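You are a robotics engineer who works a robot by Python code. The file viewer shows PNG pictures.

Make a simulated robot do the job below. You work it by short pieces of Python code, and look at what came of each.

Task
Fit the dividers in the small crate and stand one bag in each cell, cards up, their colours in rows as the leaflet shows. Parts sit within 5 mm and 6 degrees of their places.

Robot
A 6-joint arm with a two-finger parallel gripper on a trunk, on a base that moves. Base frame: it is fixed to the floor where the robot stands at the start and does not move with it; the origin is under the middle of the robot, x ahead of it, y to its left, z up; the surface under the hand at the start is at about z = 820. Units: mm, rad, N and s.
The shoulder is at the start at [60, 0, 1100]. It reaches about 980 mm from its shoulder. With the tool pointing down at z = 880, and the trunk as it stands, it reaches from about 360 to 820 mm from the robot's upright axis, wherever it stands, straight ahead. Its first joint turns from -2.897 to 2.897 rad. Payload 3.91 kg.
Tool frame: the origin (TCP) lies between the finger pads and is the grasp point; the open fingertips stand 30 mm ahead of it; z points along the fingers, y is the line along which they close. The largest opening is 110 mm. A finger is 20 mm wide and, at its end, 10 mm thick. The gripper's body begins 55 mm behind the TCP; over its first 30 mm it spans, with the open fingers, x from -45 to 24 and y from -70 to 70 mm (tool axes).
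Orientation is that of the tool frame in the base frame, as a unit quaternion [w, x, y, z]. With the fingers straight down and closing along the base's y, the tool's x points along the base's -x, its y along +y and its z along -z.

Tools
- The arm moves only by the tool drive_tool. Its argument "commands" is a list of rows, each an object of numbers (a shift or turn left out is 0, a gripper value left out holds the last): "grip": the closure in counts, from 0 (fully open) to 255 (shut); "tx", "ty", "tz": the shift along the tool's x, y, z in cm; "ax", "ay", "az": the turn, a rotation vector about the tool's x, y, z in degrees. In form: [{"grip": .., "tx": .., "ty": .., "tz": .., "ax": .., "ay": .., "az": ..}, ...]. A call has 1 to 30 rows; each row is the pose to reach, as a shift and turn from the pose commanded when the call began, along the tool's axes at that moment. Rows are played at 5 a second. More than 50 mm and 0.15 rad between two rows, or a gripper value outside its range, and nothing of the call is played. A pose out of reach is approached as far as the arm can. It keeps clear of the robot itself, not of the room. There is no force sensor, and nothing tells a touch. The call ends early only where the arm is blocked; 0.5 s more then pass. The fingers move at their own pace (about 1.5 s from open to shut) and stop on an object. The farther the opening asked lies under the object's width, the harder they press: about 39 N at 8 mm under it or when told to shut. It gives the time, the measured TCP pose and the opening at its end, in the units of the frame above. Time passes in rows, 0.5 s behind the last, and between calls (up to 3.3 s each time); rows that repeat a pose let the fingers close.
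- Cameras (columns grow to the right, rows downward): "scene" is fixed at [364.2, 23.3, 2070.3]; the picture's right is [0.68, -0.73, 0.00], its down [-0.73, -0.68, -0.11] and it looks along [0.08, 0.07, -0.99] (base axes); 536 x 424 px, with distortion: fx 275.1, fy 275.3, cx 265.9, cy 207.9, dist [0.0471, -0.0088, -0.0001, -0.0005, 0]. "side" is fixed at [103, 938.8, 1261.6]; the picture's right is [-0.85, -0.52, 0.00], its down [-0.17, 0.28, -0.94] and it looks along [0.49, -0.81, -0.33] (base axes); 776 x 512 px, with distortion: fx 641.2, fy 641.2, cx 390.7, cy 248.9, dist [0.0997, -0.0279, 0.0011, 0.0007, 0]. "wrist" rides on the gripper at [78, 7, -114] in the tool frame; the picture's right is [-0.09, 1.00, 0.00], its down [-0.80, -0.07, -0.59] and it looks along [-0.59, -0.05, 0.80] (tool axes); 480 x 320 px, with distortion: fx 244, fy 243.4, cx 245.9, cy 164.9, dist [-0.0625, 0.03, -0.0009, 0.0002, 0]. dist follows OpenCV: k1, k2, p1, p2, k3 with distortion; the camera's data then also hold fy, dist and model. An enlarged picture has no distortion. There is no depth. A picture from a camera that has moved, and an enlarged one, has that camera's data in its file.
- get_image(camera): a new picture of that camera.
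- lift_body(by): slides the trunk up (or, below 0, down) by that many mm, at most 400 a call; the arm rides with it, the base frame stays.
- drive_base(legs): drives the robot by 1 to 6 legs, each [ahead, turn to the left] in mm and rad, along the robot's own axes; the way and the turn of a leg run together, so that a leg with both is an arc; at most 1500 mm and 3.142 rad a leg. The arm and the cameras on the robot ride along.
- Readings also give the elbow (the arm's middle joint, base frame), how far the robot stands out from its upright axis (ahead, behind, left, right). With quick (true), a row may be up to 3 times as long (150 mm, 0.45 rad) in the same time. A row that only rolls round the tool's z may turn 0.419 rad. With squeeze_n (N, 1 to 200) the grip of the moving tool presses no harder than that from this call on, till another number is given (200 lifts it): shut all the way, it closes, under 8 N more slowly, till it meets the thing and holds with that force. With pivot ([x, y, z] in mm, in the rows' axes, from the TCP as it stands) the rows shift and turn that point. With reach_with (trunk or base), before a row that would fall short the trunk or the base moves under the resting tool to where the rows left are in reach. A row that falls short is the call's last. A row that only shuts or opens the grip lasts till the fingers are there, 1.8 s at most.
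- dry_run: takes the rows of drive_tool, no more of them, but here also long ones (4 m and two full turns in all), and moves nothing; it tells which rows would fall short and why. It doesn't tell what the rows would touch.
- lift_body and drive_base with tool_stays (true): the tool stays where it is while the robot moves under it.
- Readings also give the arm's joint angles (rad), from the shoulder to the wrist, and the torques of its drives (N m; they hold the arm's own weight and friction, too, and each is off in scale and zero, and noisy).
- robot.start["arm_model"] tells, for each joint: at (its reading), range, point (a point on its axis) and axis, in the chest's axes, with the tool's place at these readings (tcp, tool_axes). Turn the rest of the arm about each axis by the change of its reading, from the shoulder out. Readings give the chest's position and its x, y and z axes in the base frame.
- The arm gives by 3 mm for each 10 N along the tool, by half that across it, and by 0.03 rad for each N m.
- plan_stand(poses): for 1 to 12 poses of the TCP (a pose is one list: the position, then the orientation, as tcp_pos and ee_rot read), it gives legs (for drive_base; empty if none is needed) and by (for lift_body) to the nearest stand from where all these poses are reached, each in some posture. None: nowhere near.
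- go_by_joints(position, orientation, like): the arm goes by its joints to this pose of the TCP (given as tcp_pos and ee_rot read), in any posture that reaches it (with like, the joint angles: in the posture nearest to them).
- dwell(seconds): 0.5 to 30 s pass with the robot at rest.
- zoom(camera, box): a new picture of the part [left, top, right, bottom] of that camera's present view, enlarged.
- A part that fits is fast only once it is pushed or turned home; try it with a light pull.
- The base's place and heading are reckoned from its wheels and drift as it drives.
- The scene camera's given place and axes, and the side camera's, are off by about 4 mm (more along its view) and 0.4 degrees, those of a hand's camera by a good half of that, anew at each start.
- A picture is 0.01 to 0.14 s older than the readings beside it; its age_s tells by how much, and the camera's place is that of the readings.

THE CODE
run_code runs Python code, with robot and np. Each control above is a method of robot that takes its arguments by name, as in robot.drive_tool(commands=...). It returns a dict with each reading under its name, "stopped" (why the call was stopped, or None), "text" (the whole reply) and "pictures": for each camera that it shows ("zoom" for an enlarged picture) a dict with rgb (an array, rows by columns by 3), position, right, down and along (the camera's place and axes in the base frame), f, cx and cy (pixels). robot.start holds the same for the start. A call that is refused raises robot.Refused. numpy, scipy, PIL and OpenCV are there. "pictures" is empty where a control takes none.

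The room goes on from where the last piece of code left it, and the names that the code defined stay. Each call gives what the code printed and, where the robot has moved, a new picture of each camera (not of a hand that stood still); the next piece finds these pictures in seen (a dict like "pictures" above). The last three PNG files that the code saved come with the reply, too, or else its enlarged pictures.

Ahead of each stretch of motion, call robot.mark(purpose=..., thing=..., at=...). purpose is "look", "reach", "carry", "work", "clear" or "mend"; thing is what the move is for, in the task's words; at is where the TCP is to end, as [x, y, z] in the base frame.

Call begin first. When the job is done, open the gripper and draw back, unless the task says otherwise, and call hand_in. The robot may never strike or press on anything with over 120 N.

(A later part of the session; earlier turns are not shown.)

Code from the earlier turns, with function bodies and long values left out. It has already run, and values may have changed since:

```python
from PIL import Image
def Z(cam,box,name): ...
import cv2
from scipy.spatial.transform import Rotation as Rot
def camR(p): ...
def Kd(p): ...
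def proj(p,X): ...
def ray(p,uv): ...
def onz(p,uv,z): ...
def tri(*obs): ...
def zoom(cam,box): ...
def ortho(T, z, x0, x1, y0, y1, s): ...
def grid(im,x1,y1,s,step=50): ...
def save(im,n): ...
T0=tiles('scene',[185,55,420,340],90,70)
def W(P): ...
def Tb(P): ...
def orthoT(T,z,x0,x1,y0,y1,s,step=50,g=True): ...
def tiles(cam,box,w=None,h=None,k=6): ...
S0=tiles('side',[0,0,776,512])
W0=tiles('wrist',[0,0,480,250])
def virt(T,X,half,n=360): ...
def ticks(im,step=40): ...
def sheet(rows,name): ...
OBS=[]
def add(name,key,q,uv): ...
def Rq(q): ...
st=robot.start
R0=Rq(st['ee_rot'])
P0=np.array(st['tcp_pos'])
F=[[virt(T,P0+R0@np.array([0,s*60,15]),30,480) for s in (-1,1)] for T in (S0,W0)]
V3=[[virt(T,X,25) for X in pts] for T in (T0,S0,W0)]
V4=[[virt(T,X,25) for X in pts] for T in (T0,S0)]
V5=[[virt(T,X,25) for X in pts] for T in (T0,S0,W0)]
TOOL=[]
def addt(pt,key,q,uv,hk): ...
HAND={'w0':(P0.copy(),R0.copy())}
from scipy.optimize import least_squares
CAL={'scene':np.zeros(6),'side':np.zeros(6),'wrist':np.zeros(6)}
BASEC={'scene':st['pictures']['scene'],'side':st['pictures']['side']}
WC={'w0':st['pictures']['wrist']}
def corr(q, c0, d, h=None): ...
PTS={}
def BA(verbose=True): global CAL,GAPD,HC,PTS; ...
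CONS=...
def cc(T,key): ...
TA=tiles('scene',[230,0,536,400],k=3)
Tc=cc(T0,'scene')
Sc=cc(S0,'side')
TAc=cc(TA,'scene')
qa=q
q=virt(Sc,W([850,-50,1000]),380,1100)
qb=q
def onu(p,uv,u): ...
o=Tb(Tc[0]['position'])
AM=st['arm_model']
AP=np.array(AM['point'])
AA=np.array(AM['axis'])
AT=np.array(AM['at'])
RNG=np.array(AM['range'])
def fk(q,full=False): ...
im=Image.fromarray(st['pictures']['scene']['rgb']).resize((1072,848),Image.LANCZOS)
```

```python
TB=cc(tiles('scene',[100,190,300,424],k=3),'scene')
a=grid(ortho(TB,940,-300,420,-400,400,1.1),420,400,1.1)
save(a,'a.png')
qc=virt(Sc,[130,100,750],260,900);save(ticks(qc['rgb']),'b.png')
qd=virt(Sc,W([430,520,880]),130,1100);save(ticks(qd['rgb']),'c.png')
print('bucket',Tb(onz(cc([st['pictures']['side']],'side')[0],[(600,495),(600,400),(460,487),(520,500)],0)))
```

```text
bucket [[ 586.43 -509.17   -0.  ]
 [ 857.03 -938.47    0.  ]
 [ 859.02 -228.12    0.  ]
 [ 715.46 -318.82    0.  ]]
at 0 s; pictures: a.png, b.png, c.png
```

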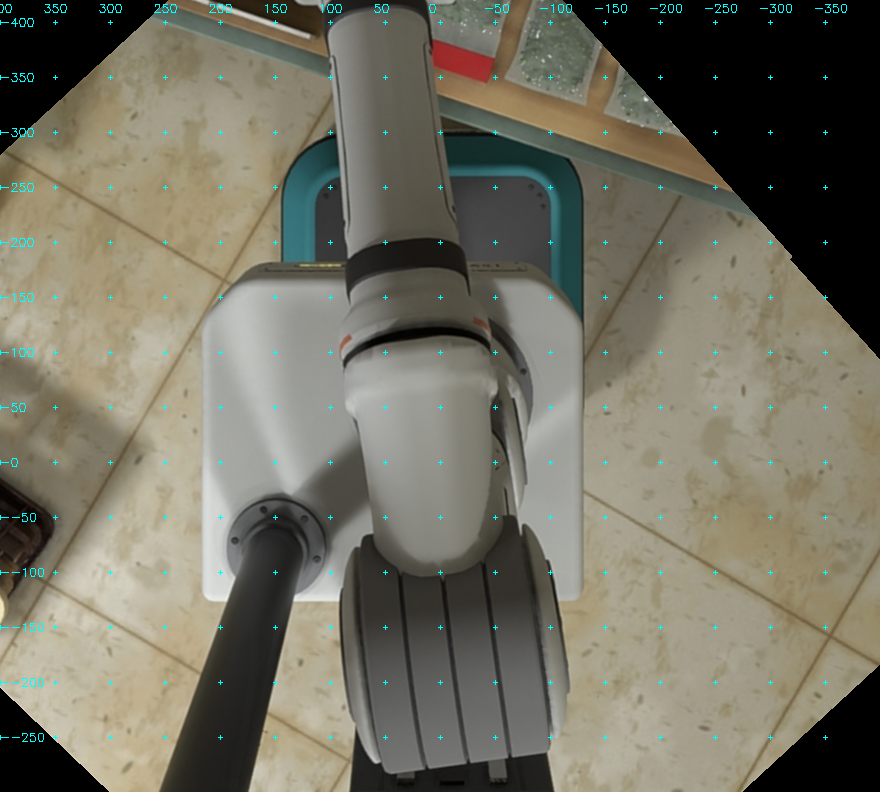

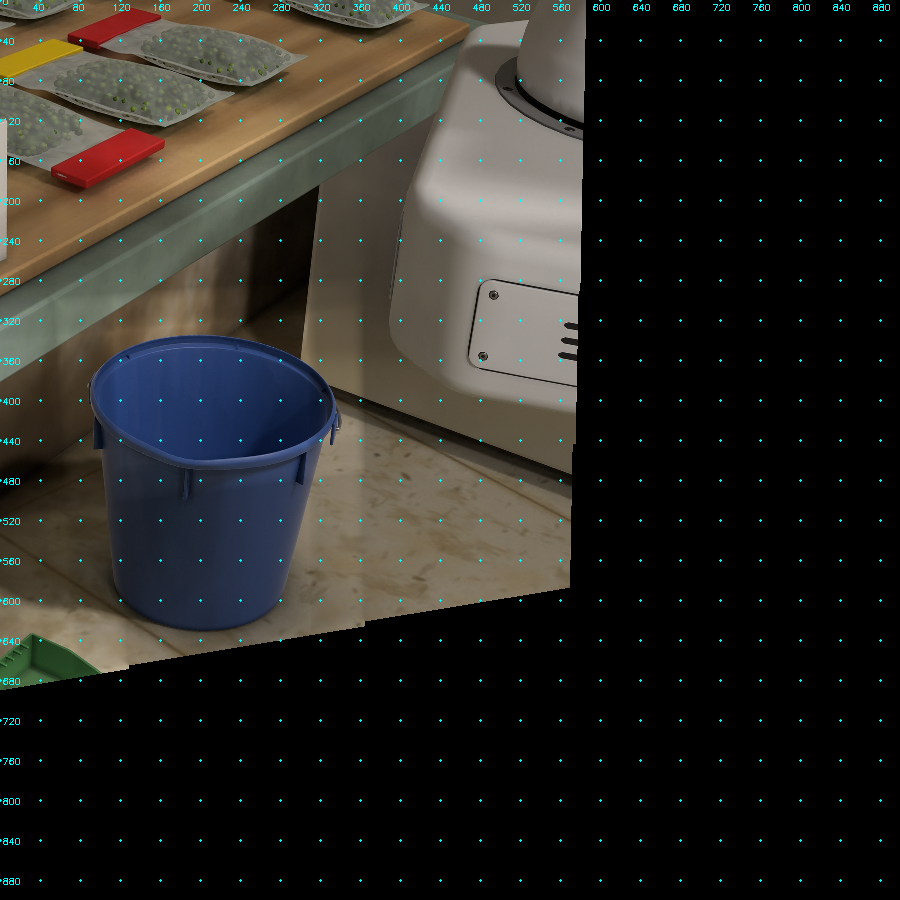

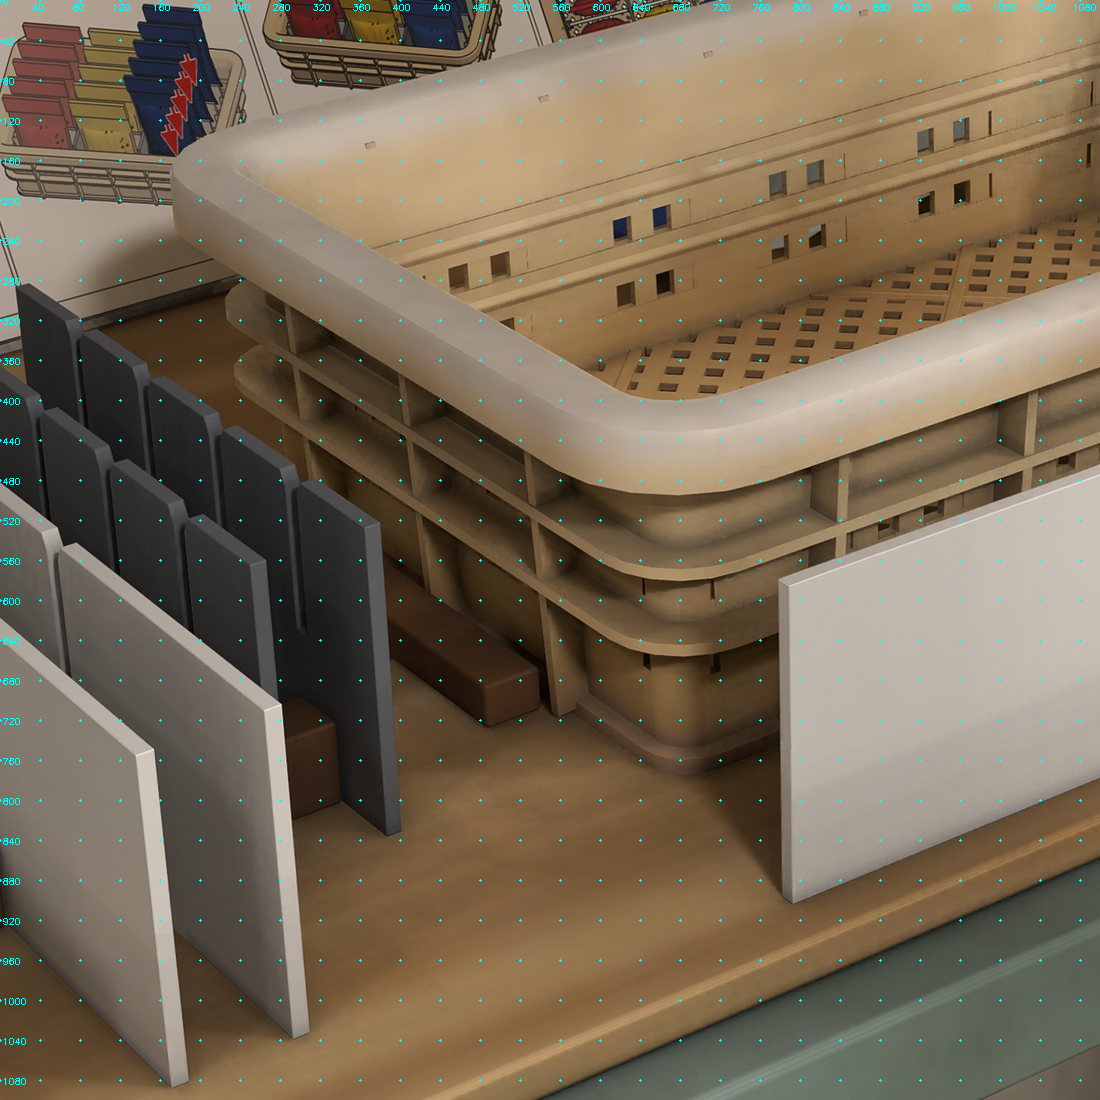

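```python
IDX=[0,1,3,4,5,6]
AAn=[a/np.linalg.norm(a) if np.linalg.norm(a)>0 else a for a in AA]
def rod(a,t):
    K=np.array([[0,-a[2],a[1]],[a[2],0,-a[0]],[-a[1],a[0],0]]);return np.eye(3)+np.sin(t)*K+(1-np.cos(t))*K@K
TA0=Rot.from_matrix(np.array(AM['tool_axes']).T).as_matrix()
def fk(q,full=False):
    R=np.eye(3);t=np.zeros(3);pts=[];ax=[]
    for i in range(7):
        pts.append(R@AP[i]+t);ax.append(R@AAn[i])
        if i==2: continue
        Ri=rod(AAn[i],q[i]-AT[i]);t=R@(AP[i]-Ri@AP[i])+t;R=R@Ri
    p=R@np.array(AM['tcp'])+t;Rt=R@TA0
    return (p,Rt,np.array(pts),np.array(ax)) if full else (p,Rt)
def Rz(a): return rod(np.array([0,0,1.]),a)
def ik(p,R,q0,ch):
    # p,R in table frame; ch=(chest position, heading) in table frame
    Rc=Rz(ch[1]);pc=Rc.T@(np.array(p,float)-ch[0]);Rr=Rc.T@R;q=np.array(q0,float)
    for it in range(60):
        a,B,pts,ax=fk(q,True)
        e=np.r_[pc-a,200*Rot.from_matrix(Rr@B.T).as_rotvec()]
        if np.linalg.norm(e)<0.02: break
        J=np.array([np.r_[np.cross(ax[i],a-pts[i]),200*ax[i]] for i in IDX]).T
        dq=np.linalg.solve(J.T@J+4*np.eye(6),J.T@e);dq*=min(1,0.3/np.abs(dq).max());q[IDX]+=dq
    return q,np.linalg.norm(e)
def marg(q): return min(min(q[i]-RNG[i,0],RNG[i,1]-q[i]) for i in IDX)
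def ori(xdir,lean):
    # fingers down, camera side (tool +x) towards compass angle xdir (deg, table frame); lean>0: the hand leans over to the camera's side (camera low)
    x=np.array([np.cos(np.radians(xdir)),np.sin(np.radians(xdir)),0]);z=np.array([0,0,-1.]);l=np.radians(lean)
    z2=z*np.cos(l)-x*np.sin(l);x2=x*np.cos(l)+z*np.sin(l)
    return np.stack([x2,np.cross(z2,x2),z2],1)
def tcp(c,R,dz=20): return np.array(c,float)-R[:,2]*dz
def ikpath(p,R,ch,q0=AT):
    a,B=fk(q0);Rc=Rz(ch[1]);a=Rc@a+ch[0];B=Rc@B;q=np.array(q0);rv=Rot.from_matrix(R@B.T).as_rotvec()
    for t in np.linspace(0,1,8)[1:]:
        q,e=ik(a+(p-a)*t,Rot.from_rotvec(rv*t).as_matrix()@B,q,ch)
    return q,e
def rep(ch,L):
    for n,c,xd,l in L:
        R=ori(xd,l);q,e=ikpath(tcp(c,R),R,ch);print('%-10s'%n,q[IDX].round(2),'err %.1f marg %.2f'%(e,marg(q)),'<<<' if e>0.5 or marg(q)<0.05 or q[3]<0.55 else '')
L=[('L0',(495,722,900),180,32),('L0up',(495,722,1040),180,32),('L1',(501,663,900),180,25),('insL',(435,362,905),270,32),('insLup',(435,362,1010),270,32),
('R1',(485,-94,847),180,-40),('R3',(664,-299,847),180,-30),('R5',(842,-301,847),180,20),('B3',(664,-200,847),180,-35),('B1',(665,101,847),180,-40),('Y1',(484,4,847),180,-35),('Y3',(475,-286,847),180,-35),
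('Y4',(735,81,847),270,-32),('Y5',(835,25,847),81,-35),('R2',(354,103,847),0.1,-25),
('r0',(418,460,960),180,55),('r4',(558,460,960),180,60),('y0',(418,362,960),180,55),('y0up',(418,362,1110),180,55),('b4',(558,265,960),180,55),('b3',(523,265,960),180,50),('b2',(488,265,960),180,50),('b2up',(488,265,1110),180,50)]
for ch in [(np.array([57,18.5,1100]),np.radians(18)),(np.array([61,10,1100]),0.)]:
    print(ch);rep(ch,L)
```

```text
(array([  57. ,   18.5, 1100. ]), np.float64(0.3141592653589793))
L0         [-0.89  1.18  0.85 -0.63  1.    1.52] err 0.0 marg 0.81 
L0up       [-0.89  1.04  0.74 -0.56  1.2   1.37] err 0.0 marg 0.71 
L1         [-0.82  1.02  1.13 -0.53  0.87  1.46] err 0.0 marg 1.04 
insL       [-0.26  0.5   2.31  1.56  0.46 -2.48] err 0.0 marg 0.26 
insLup     [-0.26  0.25  2.27  1.04  0.54 -1.89] err 0.0 marg 0.30 
R1         [ 0.56  0.86  1.8  -0.17  1.16 -0.12] err 0.0 marg 0.76 
R3         [ 0.78  1.29  0.74 -0.23  1.58 -0.42] err 0.0 marg 0.42 
R5         [ 0.79  1.23  0.83  0.23  0.78 -0.62] err 0.0 marg 0.80 
B3         [ 0.65  1.22  0.93 -0.19  1.58 -0.28] err 0.0 marg 0.43 
B1         [0.22 1.18 1.06 0.06 1.6  0.07] err 0.0 marg 0.41 
Y1         [ 0.38  0.8   1.92 -0.04  1.04 -0.03] err 0.0 marg 0.65 
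Y3         [ 0.9   0.92  1.6  -0.35  1.17 -0.35] err 0.0 marg 0.84 
Y4         [ 0.06  1.01  1.37 -0.64  1.02 -0.9 ] err 0.0 marg 0.98 
Y5         [0.51 1.21 0.96 0.69 1.11 1.17] err 0.0 marg 0.85 
R2         [-0.11  0.6   2.91 -2.89  0.78  0.21] err 0.0 marg -0.34 <<<
r0         [-0.98  0.59  2.13 -1.53  0.91  2.62] err 0.0 marg 0.38 
r4         [-0.72  0.7   1.96 -1.78  0.87  2.59] err 0.0 marg 0.41 
y0         [-0.9   0.48  2.41 -1.74  0.89  2.84] err 0.0 marg 0.15 
y0up       [-0.9   0.1   2.33 -1.37  0.9   2.25] err 0.0 marg 0.23 
b4         [-0.41  0.48  2.41 -2.27  0.78  2.91] err 0.0 marg 0.09 
b3         [-0.45  0.41  2.46 -2.17  0.7   2.85] err 0.0 marg 0.10 
b2         [-0.53  0.38  2.53 -2.12  0.74  2.89] err 0.0 marg 0.03 <<<
b2up       [-0.53 -0.03  2.43 -1.46  0.62  2.07] err 0.0 marg 0.14 
(array([  61,   10, 1100]), 0.0)
L0         [-1.23  1.28  0.62 -0.59  1.11  1.46] err 0.0 marg 0.59 
L0up       [-1.23  1.18  0.45 -0.54  1.34  1.31] err 0.0 marg 0.42 <<<
L1         [-1.16  1.09  1.   -0.5   0.94  1.44] err 0.0 marg 0.96 
insL       [-0.64  0.51  2.28  1.58  0.44 -2.44] err 0.0 marg 0.29 
insLup     [-0.64  0.26  2.24  1.04  0.52 -1.83] err 0.0 marg 0.32 
R1         [ 0.2   0.85  1.85 -0.14  1.14 -0.1 ] err 0.0 marg 0.72 
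R3         [ 0.44  1.22  0.89 -0.22  1.51 -0.37] err 0.0 marg 0.50 
R5         [ 0.45  1.16  0.97  0.23  0.7  -0.6 ] err 0.0 marg 0.90 
B3         [ 0.3   1.17  1.03 -0.17  1.53 -0.24] err 0.0 marg 0.48 
B1         [-0.13  1.17  1.08  0.08  1.59  0.1 ] err 0.0 marg 0.42 
Y1         [ 0.01  0.79  1.94 -0.01  1.02 -0.01] err 0.0 marg 0.62 
Y3         [ 0.55  0.89  1.68 -0.34  1.13 -0.32] err 0.0 marg 0.88 
Y4         [-0.3   1.02  1.36 -0.63  1.04 -0.87] err 0.0 marg 0.96 
Y5         [0.16 1.17 1.04 0.72 1.06 1.17] err 0.0 marg 0.89 
R2         [-0.59  0.59  2.89  3.5   0.74  0.28] err 0.0 marg -0.64 <<<
r0         [-1.33  0.62  2.05 -1.47  0.92  2.57] err 0.0 marg 0.44 
r4         [-1.08  0.73  1.89 -1.71  0.88  2.53] err 0.0 marg 0.47 
y0         [-1.26  0.5   2.34 -1.66  0.9   2.78] err 0.0 marg 0.22 
y0up       [-1.26  0.15  2.27 -1.33  0.93  2.24] err 0.0 marg 0.30 
b4         [-0.79  0.49  2.37 -2.17  0.78  2.86] err 0.0 marg 0.14 
b3         [-0.84  0.43  2.42 -2.06  0.7   2.81] err 0.0 marg 0.14 
b2         [-0.92  0.4   2.49 -2.01  0.74  2.84] err 0.0 marg 0.08 
b2up       [-0.92  0.01  2.38 -1.41  0.66  2.07] err 0.0 marg 0.18
at 0 s; pictures: none, as the robot has not moved
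```

```python
L2=[l for l in L if l[0][0] not in 'Li']+[('b1',(453,265,960),180,45),('b0',(418,265,960),180,45),('R2b',(354,103,847),0.1,-30),('R2c',(354,103,847),180,30)]
for z in (950,850,780):
    ch=(np.array([57,18.5,z]),np.radians(18));print(ch);rep(ch,L2)
ch=(np.array([57,18.5,1100]),np.radians(18))
rep(ch,[('insL+',(435,362,905),90,30),('insL+',(540,362,1010),90,30),('F',(333,379,900),90,0),('F',(333,379,900),270,0),('F',(333,379,900),90,20),('L0',(501,722,900),180,30),('L1',(501,663,900),180,15),('L2',(501,634,900),180,15),
 ('cH',(425,576,882),180,90),('cT',(490,576,905),180,0),('cI',(488,313,905),180,0)])
```

```text
(array([ 57. ,  18.5, 950. ]), np.float64(0.3141592653589793))
R1         [ 0.56  0.58  1.81 -0.16  1.44 -0.17] err 0.0 marg 0.57 
R3         [ 0.78  1.11  0.71 -0.23  1.8  -0.47] err 0.0 marg 0.21 
R5         [ 0.79  1.05  0.77  0.19  1.01 -0.55] err 0.0 marg 0.74 
B3         [ 0.65  1.02  0.92 -0.19  1.79 -0.32] err 0.0 marg 0.22 
B1         [0.22 0.96 1.06 0.06 1.81 0.08] err 0.0 marg 0.20 
Y1         [ 0.38  0.5   1.91 -0.04  1.34 -0.04] err 0.0 marg 0.65 
Y3         [ 0.9   0.67  1.59 -0.33  1.41 -0.44] err 0.0 marg 0.59 
Y4         [ 0.06  0.79  1.35 -0.58  1.22 -1.05] err 0.0 marg 0.79 
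Y5         [0.51 1.   0.95 0.64 1.28 1.31] err 0.0 marg 0.72 
R2         [-0.11 -0.26  2.85 -0.87  0.23 -1.89] err 0.0 marg -0.29 <<<
r0         [-0.98  0.29  2.06 -1.26  0.97  2.17] err 0.0 marg 0.50 
r4         [-0.72  0.42  1.91 -1.49  0.85  2.16] err 0.0 marg 0.65 
y0         [-0.9   0.1   2.33 -1.37  0.9   2.25] err 0.0 marg 0.23 
y0up       [-0.9  -0.11  2.1  -1.08  1.06  1.74] err 0.0 marg 0.47 
b4         [-0.41  0.09  2.34 -1.74  0.58  2.24] err 0.0 marg 0.23 
b3         [-0.45  0.03  2.36 -1.5   0.56  2.04] err 0.0 marg 0.20 
b2         [-0.53 -0.03  2.43 -1.46  0.62  2.07] err 0.0 marg 0.14 
b2up       [-0.53 -0.23  2.16 -0.93  0.8   1.38] err 0.0 marg 0.41 
b1         [-0.59 -0.09  2.44 -1.23  0.63  1.89] err 0.0 marg 0.12 
b0         [-0.69 -0.14  2.49 -1.19  0.7   1.93] err 0.0 marg 0.07 
R2b        [-0.16 -0.27  2.9  -1.41  0.23 -1.32] err 0.0 marg -0.33 <<<
R2c        [-0.16 -0.27  2.9  -1.4   0.24  1.82] err 0.0 marg -0.33 <<<
(array([ 57. ,  18.5, 850. ]), np.float64(0.3141592653589793))
R1         [ 0.56  0.44  1.73 -0.16  1.66 -0.21] err 0.0 marg 0.35 
R3         [ 0.78  1.1   0.46 -0.26  2.05 -0.53] err 0.0 marg -0.04 <<<
R5         [ 0.79  1.04  0.54  0.17  1.26 -0.5 ] err 0.0 marg 0.50 <<<
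B3         [ 0.65  0.95  0.77 -0.21  1.99 -0.36] err 0.0 marg 0.02 <<<
B1         [0.22 0.88 0.95 0.07 2.01 0.1 ] err 0.0 marg -0.00 <<<
Y1         [ 0.38  0.36  1.82 -0.04  1.57 -0.05] err 0.0 marg 0.44 
Y3         [ 0.9   0.55  1.5  -0.32  1.61 -0.51] err 0.0 marg 0.40 
Y4         [ 0.06  0.69  1.25 -0.55  1.39 -1.16] err 0.0 marg 0.62 
Y5         [0.51 0.93 0.81 0.62 1.45 1.44] err 0.0 marg 0.56 
R2         [-0.11 -0.55  2.67 -0.29  0.64 -2.51] err 0.0 marg -0.10 <<<
r0         [-0.98  0.16  1.93 -1.11  1.07  1.88] err 0.0 marg 0.63 
r4         [-0.72  0.29  1.8  -1.29  0.89  1.84] err 0.0 marg 0.77 
y0         [-0.9  -0.06  2.19 -1.16  1.    1.89] err 0.0 marg 0.38 
y0up       [-0.9  -0.16  1.86 -0.97  1.21  1.48] err 0.0 marg 0.70 
b4         [-0.41 -0.07  2.19 -1.28  0.6   1.69] err 0.0 marg 0.37 
b3         [-0.45 -0.13  2.21 -1.07  0.65  1.52] err 0.0 marg 0.36 
b2         [-0.53 -0.19  2.26 -1.06  0.72  1.57] err 0.0 marg 0.30 
b2up       [-0.53 -0.26  1.91 -0.76  0.98  1.12] err 0.0 marg 0.65 
b1         [-0.59 -0.24  2.27 -0.9   0.79  1.45] err 0.0 marg 0.30 
b0         [-0.69 -0.3   2.31 -0.9   0.87  1.52] err 0.0 marg 0.26 
R2b        [-0.16 -0.59  2.71 -0.43  0.59 -2.36] err 0.0 marg -0.15 <<<
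R2c        [-0.16 -0.59  2.71 -0.43  0.59  0.78] err 0.0 marg -0.15 <<<
(array([ 57. ,  18.5, 780. ]), np.float64(0.3141592653589793))
R1         [ 0.56  0.37  1.63 -0.16  1.82 -0.23] err 0.0 marg 0.19 
R3         [ 0.78  1.06  0.35 -0.27  2.18 -0.57] err 16.5 marg -0.18 <<<
R5         [ 0.79  1.03  0.37  0.16  1.43 -0.48] err 12.3 marg 0.34 <<<
B3         [ 0.65  0.97  0.55 -0.23  2.19 -0.42] err 0.0 marg -0.19 <<<
B1         [0.22 0.86 0.8  0.07 2.18 0.11] err 0.0 marg -0.17 <<<
Y1         [ 0.38  0.29  1.72 -0.04  1.74 -0.06] err 0.0 marg 0.26 
Y3         [ 0.9   0.5   1.4  -0.33  1.76 -0.56] err 0.0 marg 0.24 
Y4         [ 0.06  0.65  1.12 -0.54  1.53 -1.25] err 0.0 marg 0.48 
Y5         [0.51 0.94 0.61 0.61 1.61 1.55] err 0.0 marg 0.40 
R2         [-0.11 -0.63  2.51 -0.23  0.88 -2.6 ] err 0.0 marg 0.06 
r0         [-0.98  0.1   1.8  -1.03  1.16  1.7 ] err 0.0 marg 0.76 
r4         [-0.72  0.23  1.68 -1.16  0.95  1.63] err 0.0 marg 0.89 
y0         [-0.9  -0.13  2.05 -1.05  1.09  1.68] err 0.0 marg 0.51 
y0up       [-0.9  -0.15  1.66 -0.92  1.32  1.32] err 0.0 marg 0.69 
b4         [-0.41 -0.13  2.05 -1.03  0.68  1.38] err 0.0 marg 0.51 
b3         [-0.45 -0.18  2.06 -0.87  0.77  1.26] err 0.0 marg 0.51 
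b2         [-0.53 -0.25  2.11 -0.89  0.83  1.32] err 0.0 marg 0.45 
b2up       [-0.53 -0.24  1.71 -0.69  1.12  0.97] err 0.0 marg 0.86 
b1         [-0.59 -0.29  2.11 -0.77  0.93  1.25] err 0.0 marg 0.46 
b0         [-0.69 -0.34  2.15 -0.78  1.01  1.33] err 0.0 marg 0.41 
R2b        [-0.16 -0.68  2.55 -0.32  0.82 -2.5 ] err 0.0 marg 0.02 <<<
R2c        [-0.16 -0.68  2.55 -0.32  0.82  0.64] err 0.0 marg 0.02 <<<
insL+      [-0.62  0.72  1.78 -0.34  1.09  2.74] err 0.0 marg 0.27 
insL+      [-0.48  0.69  1.48 -0.36  1.37  2.52] err 0.0 marg 0.49 
F          [-0.69  0.46  2.23  0.    0.45  2.57] err 0.0 marg 0.33 
F          [-0.69  0.46  2.23  0.    0.45 -0.57] err 0.0 marg 0.33 
F          [-0.78  0.59  2.02 -0.21  0.85  2.83] err 0.0 marg 0.18 
L0         [-0.88  1.19  0.81 -0.58  1.02  1.47] err 0.0 marg 0.77 
L1         [-0.77  1.05  1.03 -0.28  0.95  1.24] err 0.0 marg 1.00 
L2         [-0.75  0.98  1.18 -0.3   0.87  1.25] err 0.0 marg 1.08 
cH         [-1.1   1.18  1.61 -1.72  1.52  2.8 ] err 0.0 marg 0.20 
cT         [-0.65  0.9   1.31  0.    0.94  0.96] err 0.0 marg 1.07 
cI         [-0.32  0.54  2.05  0.    0.56  0.64] err 0.0 marg 0.52
at 0 s; pictures: none, as the robot has not moved
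```

```python
robot.mark(purpose='reach',thing='long divider',at=[485,49,1126])
r=robot.drive_base(legs=[[58,0]])
print(r['text'])
```

```text
time: 1.3
tcp_pos: [486.3, 50.2, 1125.9]
ee_rot: [0.0, 0.0, 1.0, -0.001]
opening: 109.9
joint angles: [-0.136, 0.002, 0.0, 2.142, 0.0, 0.998, 0.136]
joint torques: [0.19, -10.15, -0.42, -8.01, 0.03, 0.13, 0.05]
elbow: [155.8, 6.6, 1501.2]
trunk travel left (down, up): [-525.0, 85.0]
robot x, y, heading: [59.0, -0.3, -0.001]
stands out: [476.0, 260.0, 263.0, 263.0]
chest position: [59.7, 0.2, 1098.8]
chest axes: [[1.0, -0.0003, -0.0008], [0.0003, 1.0, 0.0], [0.0008, 0.0, 1.0]]
at 1 s; pictures: scene, wrist, side
```

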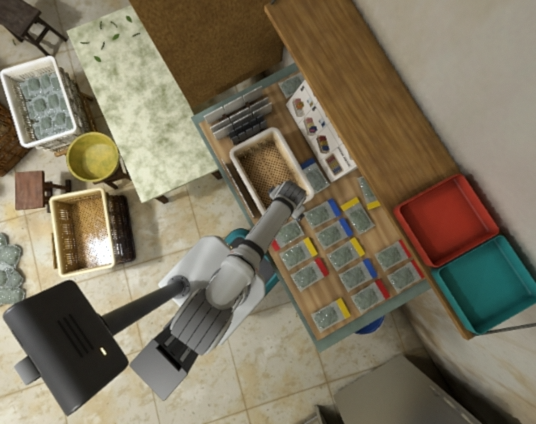

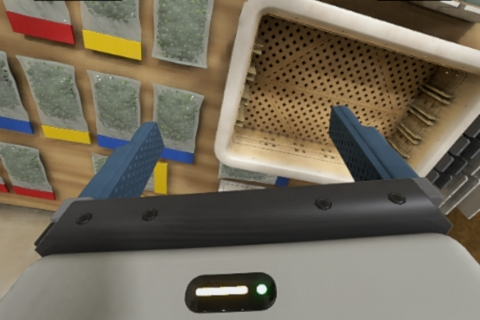

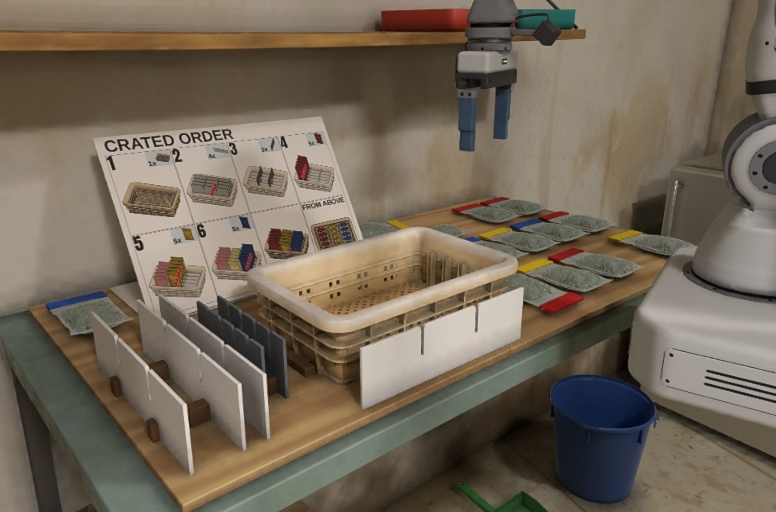

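```python
def nb(q): return {k:v for k,v in q.items() if k!='rgb'}
LOG=[]
def reg(key,r,T):
    WC[key]=nb(T[0]);HAND[key]=(np.array(r['tcp_pos']),Rq(r['ee_rot']))
    Rt=HAND[key][1];print(key,'cam in tool',(Rt.T@(T[0]['position']-HAND[key][0])).round(1),(camR(T[0])@Rt).round(4).tolist())
    LOG.append((key,{k:v for k,v in r.items() if k not in('pictures','text')}))
W1=tiles('wrist',[0,0,480,250]);reg('w1',r,W1)
print((R0.T@(W0[0]['position']-P0)).round(1))
T1=tiles('scene',[205,95,335,230]);S1=tiles('side',[380,0,600,180])
from scipy import ndimage as ndi
def holes(T,key,z=834.5,show=None):
    Tt=cc(T,key);s=4;x1,y1=580,510
    im=orthoT(Tt,z,395,x1,205,y1,s,g=False).astype(np.float32);g=im[...,0]*.6+im[...,1]*.4
    bg=cv2.GaussianBlur(cv2.dilate(cv2.GaussianBlur(g,(0,0),1.5),np.ones((29,29))),(0,0),6)
    rel=cv2.GaussianBlur(g,(0,0),1)/np.maximum(bg,1)
    lab,n=ndi.label(rel<0.42);out=[]
    for i,sl in enumerate(ndi.find_objects(lab)):
        m=lab[sl]==i+1;a=m.sum()/s/s;h,w=m.shape
        if 5<a<30 and 0.62<h/w<1.6 and 0.42<m.mean()<0.72:
            yy,xx=np.nonzero(m);out.append((x1-(yy.mean()+sl[0].start)/s,y1-(xx.mean()+sl[1].start)/s,a))
    out=np.array(out).reshape(-1,3)
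    if show:
        im=im.astype(np.uint8)
        for u,v,a in out: cv2.circle(im,(int(round((y1-v)*s)),int(round((x1-u)*s))),2,(0,255,0),-1)
        save(im,show)
    P=W(np.c_[out[:,:2],np.full(len(out),z)])
    # raw (uncorrected) directions
    c=Tt[0];d=P-c['position'];d/=np.linalg.norm(d,axis=1,keepdims=True)
    raw=d@camR(c).T@camR(T[0])
    return out,raw
hs,rs=holes(T1,'scene',show='a.png');h1,r1=holes(W1,'w1',show='b.png');h0,r0=holes(W0,'w0',show='c.png')
from scipy.spatial import cKDTree
for h in(h0,h1):
    d,i=cKDTree(hs[:,:2]).query(h[:,:2]);m=d<4;print(len(hs),len(h),m.sum(),(h[m]-hs[i[m]]).mean(0),(h[m]-hs[i[m]]).std(0))
```

```text
w1 cam in tool [  77.6    7.9 -113.8] [[-0.0885, 0.9961, -0.0011], [-0.8022, -0.072, -0.5928], [-0.5905, -0.0516, 0.8054]]
[  77.9    7.5 -115.9]
257 221 98 [2.16 2.38 3.47] [0.57 0.57 2.19]
257 294 194 [-1.05  1.25  2.9 ] [0.34 0.48 2.29]
at 1 s; pictures: a.png, b.png, c.png
```

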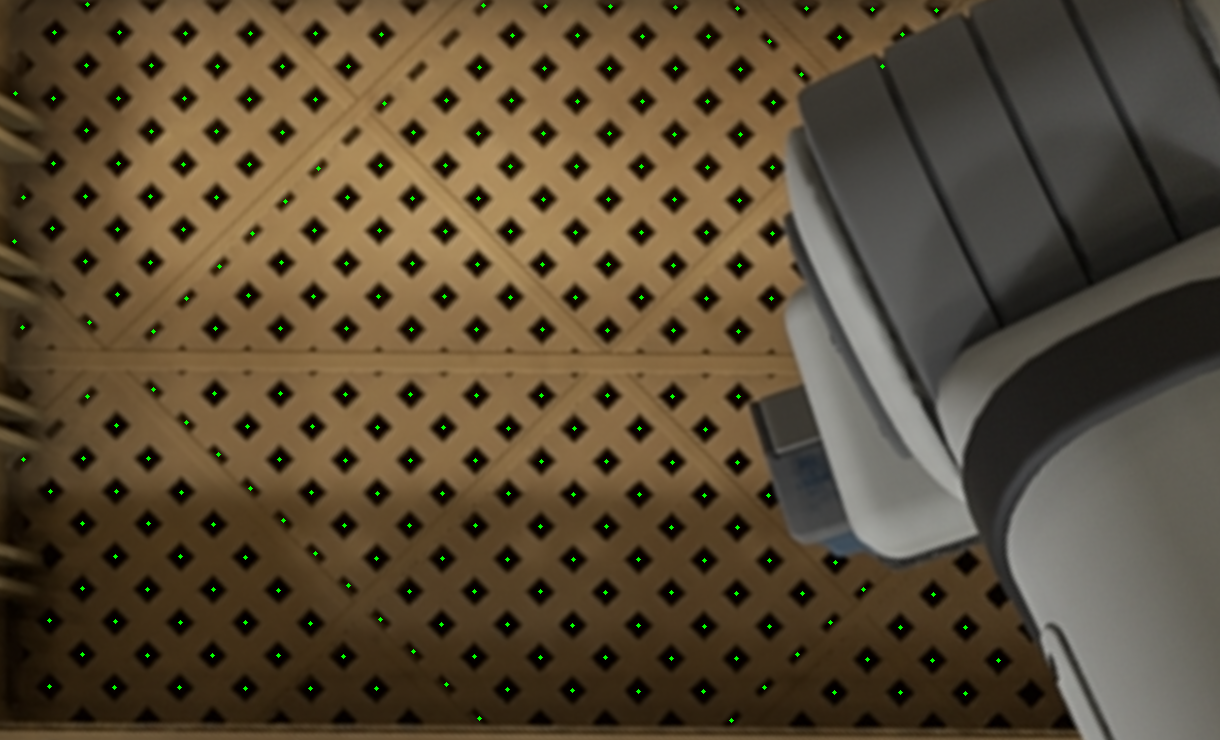

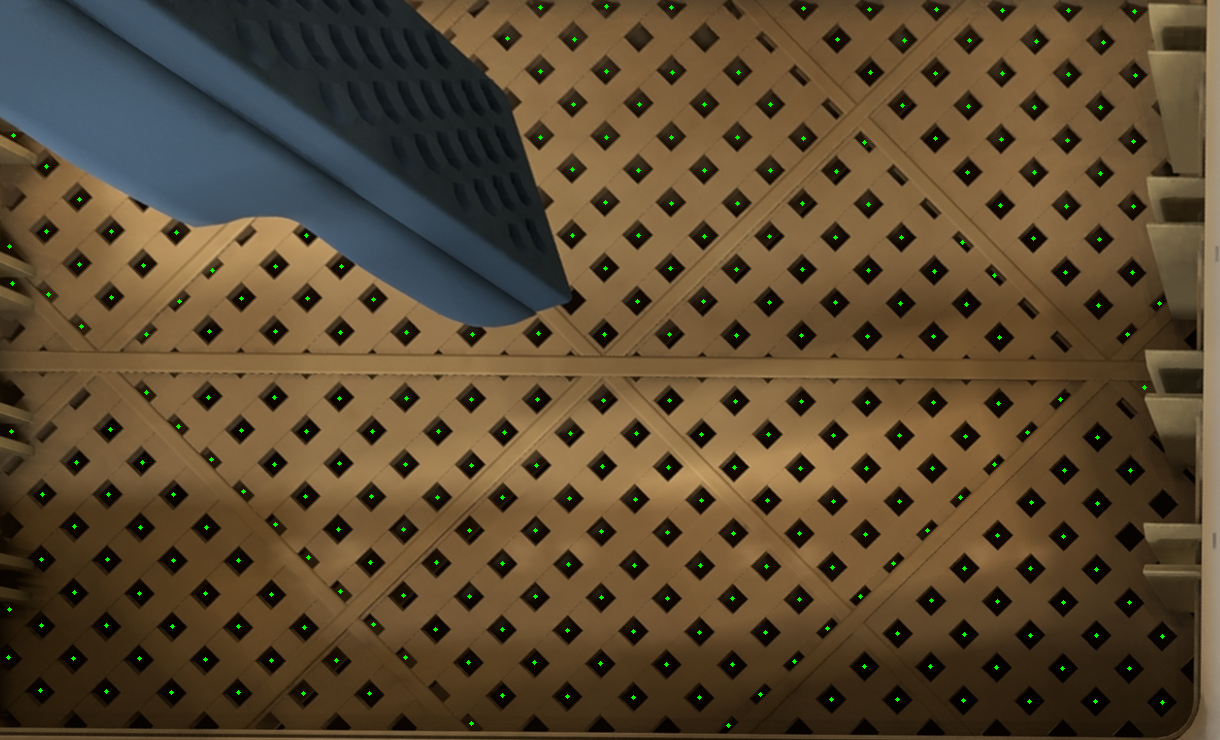

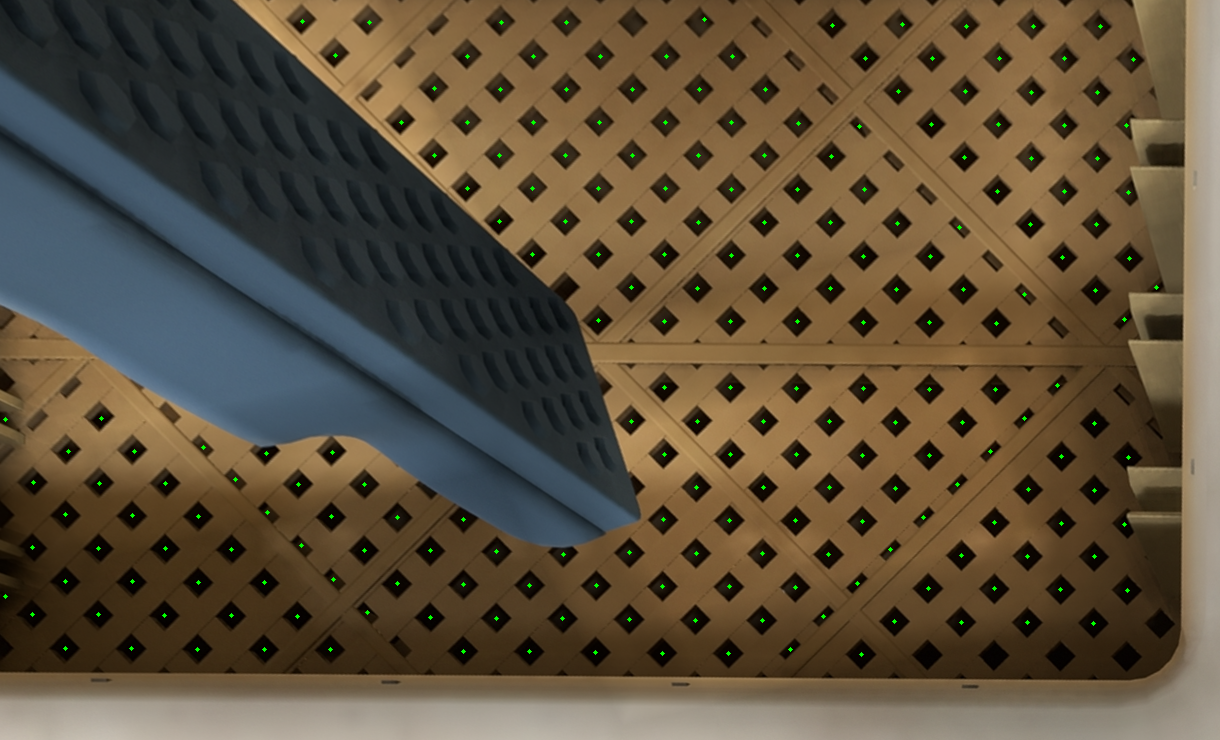

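```python
gu=[437,472,507,542]
G1=[[virt(W1,W([u,216,904]),14) for u in gu],[virt(W1,W([u+1,500,904]),14) for u in gu],[virt(T1,W([u+1,500,904]),14) for u in gu]]
sheet(G1,'a.png')
P1,R1=HAND['w1']
F1=[[virt(S1,P1+R1@np.array([0,s*60,15]),30,480) for s in (-1,1)],[virt(W1,W([675,-100,845]),55,480),virt(W1,W([495,-100,845]),55,480)]]
sheet(F1,'b.png')
```

```text
at 1 s; pictures: a.png, b.png
```

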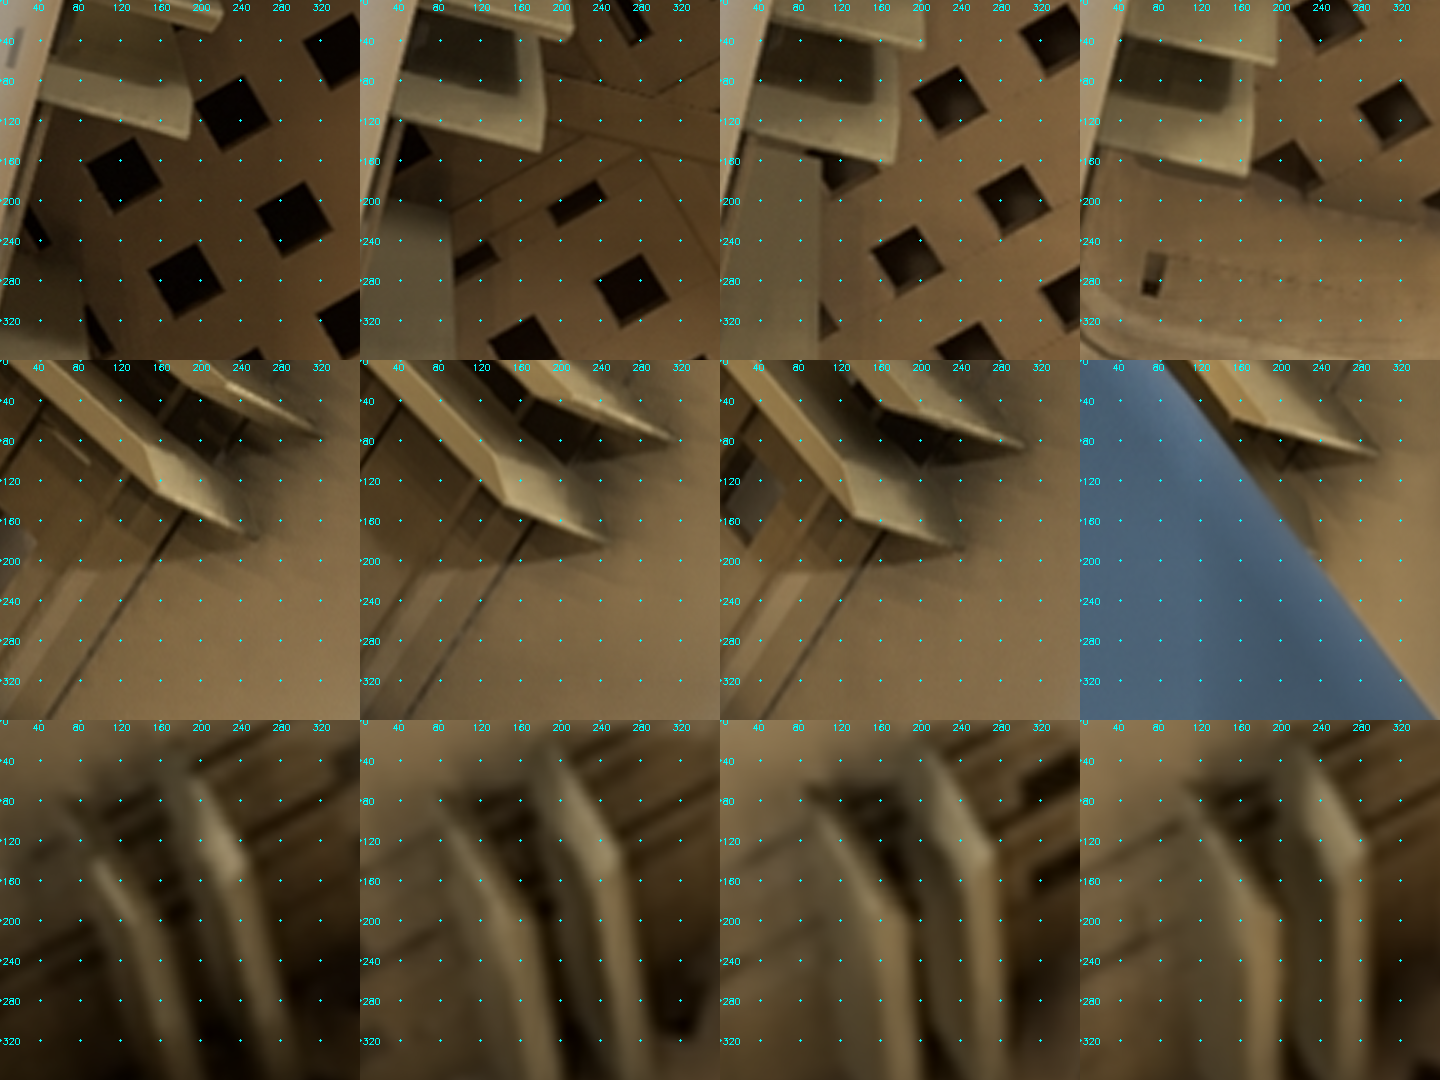

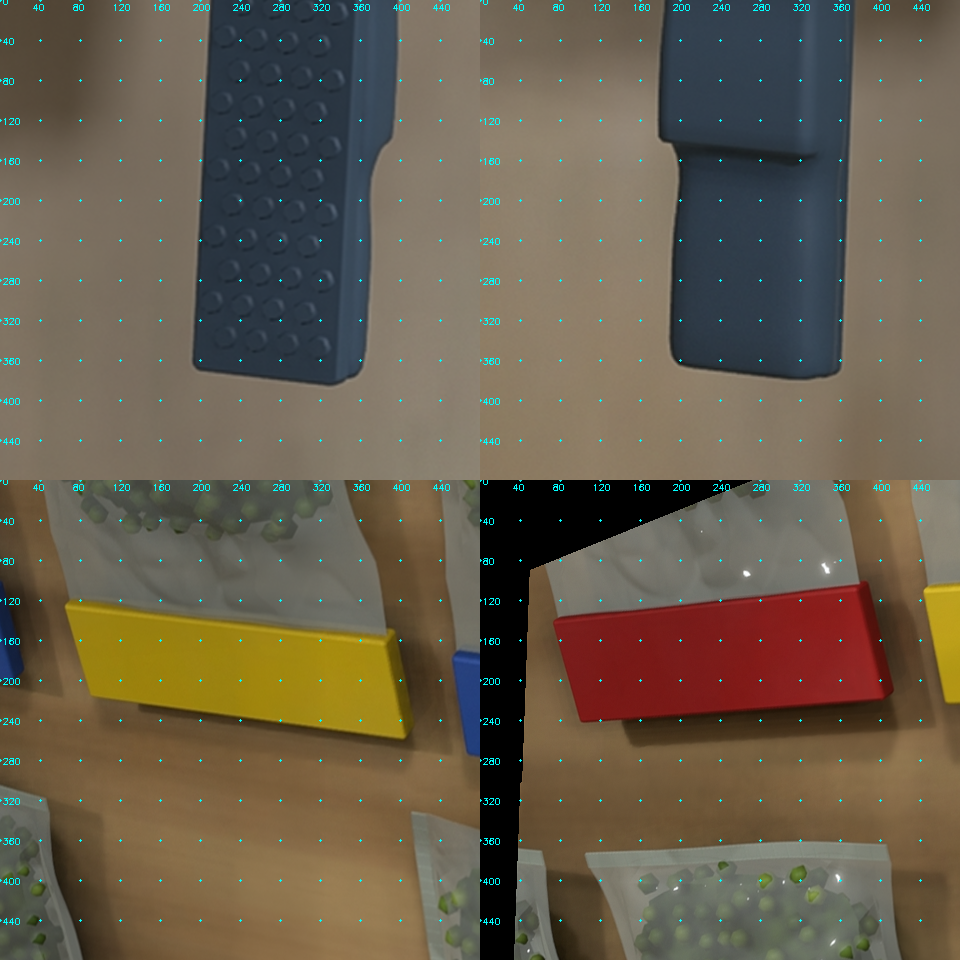

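```python
for i,(n_,f_) in enumerate([((213,32),(188,138)),((205,40),(182,152)),((205,49),(174,163)),((197,65),(168,176))]):
    add('g%dRn'%i,'w1',G1[0][i],n_);add('g%dRf'%i,'w1',G1[0][i],f_)
add('g0Lf','w1',G1[1][0],(160,134));add('g1Lf','w1',G1[1][1],(145,144));add('g2Lf','w1',G1[1][2],(133,155));add('g2Ln','w1',G1[1][2],(164,48));add('g3Ln','w1',G1[1][3],(152,60))
add('g0Lf','scene',G1[2][0],(245,140));add('g1Lf','scene',G1[2][1],(262,132));add('g2Lf','scene',G1[2][2],(275,130));add('g2Ln','scene',G1[2][2],(188,198));add('g3Ln','scene',G1[2][3],(204,190))
for c,uv in dict(nr=(66,126),nl=(386,159),fl=(405,259),fr=(91,216)).items(): add('Y2'+c,'w1',F1[1][0],uv)
for c,uv in dict(nr=(74,141),nl=(381,106),fl=(405,219),fr=(102,242)).items(): add('R1'+c,'w1',F1[1][1],uv)
addt([-10,-55,30],'side',F1[0][0],(191,369),'w1');addt([10,-55,30],'side',F1[0][0],(336,386),'w1')
# hand pose per view: mean of the tcp reading and the camera's own reading
MOUNT=np.array([77.8,7.3,-114.3])
LAT={}  # key -> (ij, raw rays)
CR=np.array([489.5,358.2,838,np.radians(-0.5),8.2])
def latxyz(ij,cr):
    a=Rz(cr[3])@np.c_[ij*cr[4],np.zeros(len(ij))].T;return W(a.T+cr[:3])
def addlat(key,T,ck=None,z=None,off=None):
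    ck=ck or key;z=z or CR[2]
    h,raw=holes(T,ck,z);m=h[:,2]>0.75*np.median(h[:,2]);h=h[m];raw=raw[m]
    loc=(np.c_[h[:,:2]-CR[:2],np.zeros(len(h))]@Rz(CR[3]))[:,:2]/CR[4]
    best=None
    for du in np.arange(-.7,.71,.1):
        for dv in np.arange(-.7,.71,.1):
            l=loc+[du,dv];a=np.round((l[:,0]+l[:,1]-1)/2)*2+1;b=np.round((l[:,0]-l[:,1]-1)/2)*2+1;ij=np.c_[(a+b)/2,(a-b)/2]
            e=np.linalg.norm(l-ij,axis=1);sc=np.minimum(e,.2).mean()+0.01*np.hypot(du,dv)
            if best is None or sc<best[0]: best=(sc,du,dv,ij,e)
    _,du,dv,ij,e=best;m=(e<0.16)&(np.abs(ij[:,0])<10)&(np.abs(ij[:,1])<17)
    LAT[ck]=(ij[m],raw[m]);print('lattice',key,m.sum(),'of',len(h),'shift mm',round(du*8.2,1),round(dv*8.2,1))
addlat('scene',T0);addlat('w0',W0);addlat('w1',W1)
SIG={'w0':np.array([3,3,.8,.0012,.0012,.006])}
def BA(verbose=True):
    global CAL,HC,PTS,GAPD,CR
    names=sorted({o[0] for o in OBS});names=[n for n in names if sum(o[0]==n for o in OBS)>1]
    wk=sorted(WC);keys=['scene','side']+wk;ix={n:i for i,n in enumerate(names)}
    ob=[o for o in OBS if o[0] in ix];oi=np.array([ix[o[0]] for o in ob]);ok=np.array([keys.index(o[1]) for o in ob]);rays=np.array([ray(o[2],o[3])[0] for o in ob])
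    raysT=[ray(o[2],o[3])[0] for o in TOOL]
    def unpack(x): return dict(scene=x[:6],side=x[6:12],wrist=x[12:18]),x[18],x[19:24],{k:x[24+6*i:30+6*i] for i,k in enumerate(wk)}
    def res(x,show=False):
        C,g,cr,H=unpack(x);r=[];RD=[];PO=[]
        for key in keys:
            c0=BASEC[key] if key in BASEC else WC[key];d=C[key] if key in BASEC else C['wrist'];Rc=camR(c0).T
            Rd=Rot.from_rotvec(Rc@d[3:]).as_matrix();pos=c0['position']+Rc@d[:3]
            if key in H: Rd=Rot.from_rotvec(H[key][3:]).as_matrix()@Rd;pos=pos+H[key][:3]
            RD.append(Rd);PO.append(pos)
        RD=np.array(RD);PO=np.array(PO)
        v=np.einsum('nij,nj->ni',RD[ok],rays);M=np.eye(3)-v[:,:,None]*v[:,None,:]
        A=np.zeros((len(names),3,3));b=np.zeros((len(names),3));np.add.at(A,oi,M);np.add.at(b,oi,np.einsum('nij,nj->ni',M,PO[ok]))
        X=np.linalg.solve(A,b[...,None])[...,0];e=np.cross(v,X[oi]-PO[ok]);r.append(e.ravel()/0.35)
        if show:
            for o,ee in zip(ob,np.linalg.norm(e,axis=1)):
                if ee>0.6: print(o[0],o[1],ee.round(2))
        for key,(ij,raw) in LAT.items():
            k=keys.index(key);e=np.cross(raw@RD[k].T,latxyz(ij,cr)-PO[k]);r.append(e.ravel()/0.3*min(1,np.sqrt(15/len(ij))))
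            if show: print('lat',key,np.sqrt((e**2).sum(1).mean()).round(2),end='; ')
        for o,v in zip(TOOL,raysT):
            k=keys.index(o[1]);p=o[0].copy();p[1]+=np.sign(p[1])*g
            hR=HAND[o[4]][1];h=H[o[4]];c=WC[o[4]]['position']
            Xw=c+Rot.from_rotvec(h[3:]).as_matrix()@(hR@(p-MOUNT))+h[:3]
            e=np.cross(RD[k]@v,Xw-PO[k]);r.append(e/0.4)
            if show: print('tool',np.linalg.norm(e).round(2),end='; ')
        for k in('scene','side'): r.append(C[k]/np.array([5,5,9,.007,.007,.007]))
        r.append(C['wrist']/np.array([2,2,4,.003,.003,.003]));r.append([(g-0.7)/0.5])
        for k in wk:
            hp,hR=HAND[k];alt=hp+hR@MOUNT-WC[k]['position']
            r.append((H[k]-np.r_[alt/2,0,0,0])/SIG.get(k,np.array([.5,.5,.5,.0012,.0012,.0012])))
        for c in CONS: r.append(np.atleast_1d(c(lambda n:X[ix[n]])))
        if show: PTS.update({n:X[ix[n]] for n in names})
        return np.concatenate(r)
    x0=np.r_[CAL['scene'],CAL['side'],CAL['wrist'],0.7,CR,np.ravel([HC.get(k,np.zeros(6)) for k in wk])]
    s=least_squares(res,x0,x_scale=np.r_[([1]*3+[.002]*3)*3,1,1,1,1,.002,.02,([1]*3+[.002]*3)*len(wk)],loss='soft_l1',f_scale=2)
    CAL,GAPD,CR,HC=unpack(s.x);res(s.x,True)
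    cov=np.linalg.inv(s.jac.T@s.jac);sd=np.sqrt(np.diag(cov))
    print('\ncost',round(s.cost,1),'gap',round(GAPD,2),'crate',CR[:3],'yaw',round(np.degrees(CR[3]),2),'pitch',round(CR[4],3),'sd',sd[19:22],round(np.degrees(sd[22]),2))
    if verbose:
        for k,v in list(CAL.items())+list(HC.items()): print(k,v[:3].round(1),np.degrees(v[3:]).round(2))
    return s
CONS[:]=[lambda P:(P('fR')-P('fRb'))[:2]/0.4,
 lambda P:[(P(n)[2]-P('fL')[2])/0.4 for n in('fR','l0n','l0f','l2f','s0L','s0R','s1L','s1R')],
 lambda P:(P('c1n')[2]-P('c1f')[2])/0.4,lambda P:(P('l0nb')[2]-P('fRb')[2])/0.4,
 lambda P:(np.linalg.norm(P('fL')-P('fR'))-np.linalg.norm(P('l0n')-P('l0f')))/0.5]
s=BA()
def inC(X): return (Tb(X)-CR[:3]*[1,1,0])@Rz(CR[3])
for n in sorted(PTS):
    if n[0] in 'gm': print(n,inC(PTS[n]).round(1))
    elif n[0] in 'flcs': print(n,Tb(PTS[n]).round(1))
c=cc([W1[0]],'w1')[0]
for i in range(4):
    print(i,[inC(onz(cc([o[2]],'w1')[0],o[3],PTS['g3Rf'][2]))[0].round(1) for o in OBS if o[1]=='w1' and o[0].startswith('g%d'%i)])
```

```text
lattice scene 233 of 271 shift mm 0.8 0.8
lattice w0 179 of 187 shift mm -0.8 -0.8
lattice w1 216 of 240 shift mm 2.5 0.8
Y2nl w0 0.78
lat scene 0.13; lat w0 0.18; lat w1 0.14; tool 0.56; tool 0.03; tool 0.3; tool 0.55; tool 0.16; tool 0.27; tool 0.41; tool 0.1; 
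cost 36.6 gap 1.1 crate [486.94 357.38 842.85] yaw -0.47 pitch 8.124 sd [0.88 1.06 1.73] 0.13
scene [-3.2  5.5  4.6] [ 0.08 -0.05  0.2 ]
side [-0.1 -0.9 -2.3] [ 0.03 -0.32  0.01]
wrist [0.3 1.6 2.8] [-0.09  0.11  0.16]
w0 [-0.7  1.2 -1.4] [-0.04  0.04 -0.07]
w1 [-0.  -0.3  0.5] [ 0.06 -0.06  0.  ]
c1f [584.7 576.5 912.5]
c1n [411.8 577.9 912.3]
fL [333.9 523.4 912.2]
fLb [334.9 523.1 831.9]
fR [329.9 235.8 912.4]
fRb [329.9 236.  832.6]
g0Lf [-49.  139.7 905.1]
g1Lf [-12.7 140.1 904.1]
g2Lf [ 23.2 140.  904.1]
g2Ln [ 15.  139.3 901.2]
g3Ln [ 51.4 139.6 900.7]
g3Rf [  58.7 -139.9  904.3]
g3Rn [  49.  -139.9  904.3]
l0f [643.4 721.  912.2]
l0n [356.  722.9 912.2]
l0nb [356.2 723.4 832.6]
l2f [642.7 634.2 912.2]
m0 [ 99.  113.  923.7]
m3 [ 99.1 -56.4 923.7]
s0L [332.7 433.1 912.3]
s0R [332.4 424.1 912.2]
s1L [331.3 335.3 912.2]
s1R [331.1 326.3 912.4]
0 [array([ -57.5, -140.3,  904.3]), array([ -49. , -139.9,  904.3]), array([-48.9, 140.4, 904.3])]
1 [array([ -22.1, -140.4,  904.3]), array([ -12.9, -139.8,  904.3]), array([-12.9, 139.9, 904.3])]
2 [array([  13.2, -139.9,  904.3]), array([  23. , -139.9,  904.3]), array([ 23. , 139.8, 904.3]), array([ 13.8, 136.4, 904.3])]
3 [array([  49.2, -139.8,  904.3]), array([  59.1, -139.9,  904.3]), array([ 49.5, 136.3, 904.3])]
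at 1 s; pictures: none, as the robot has not moved
```

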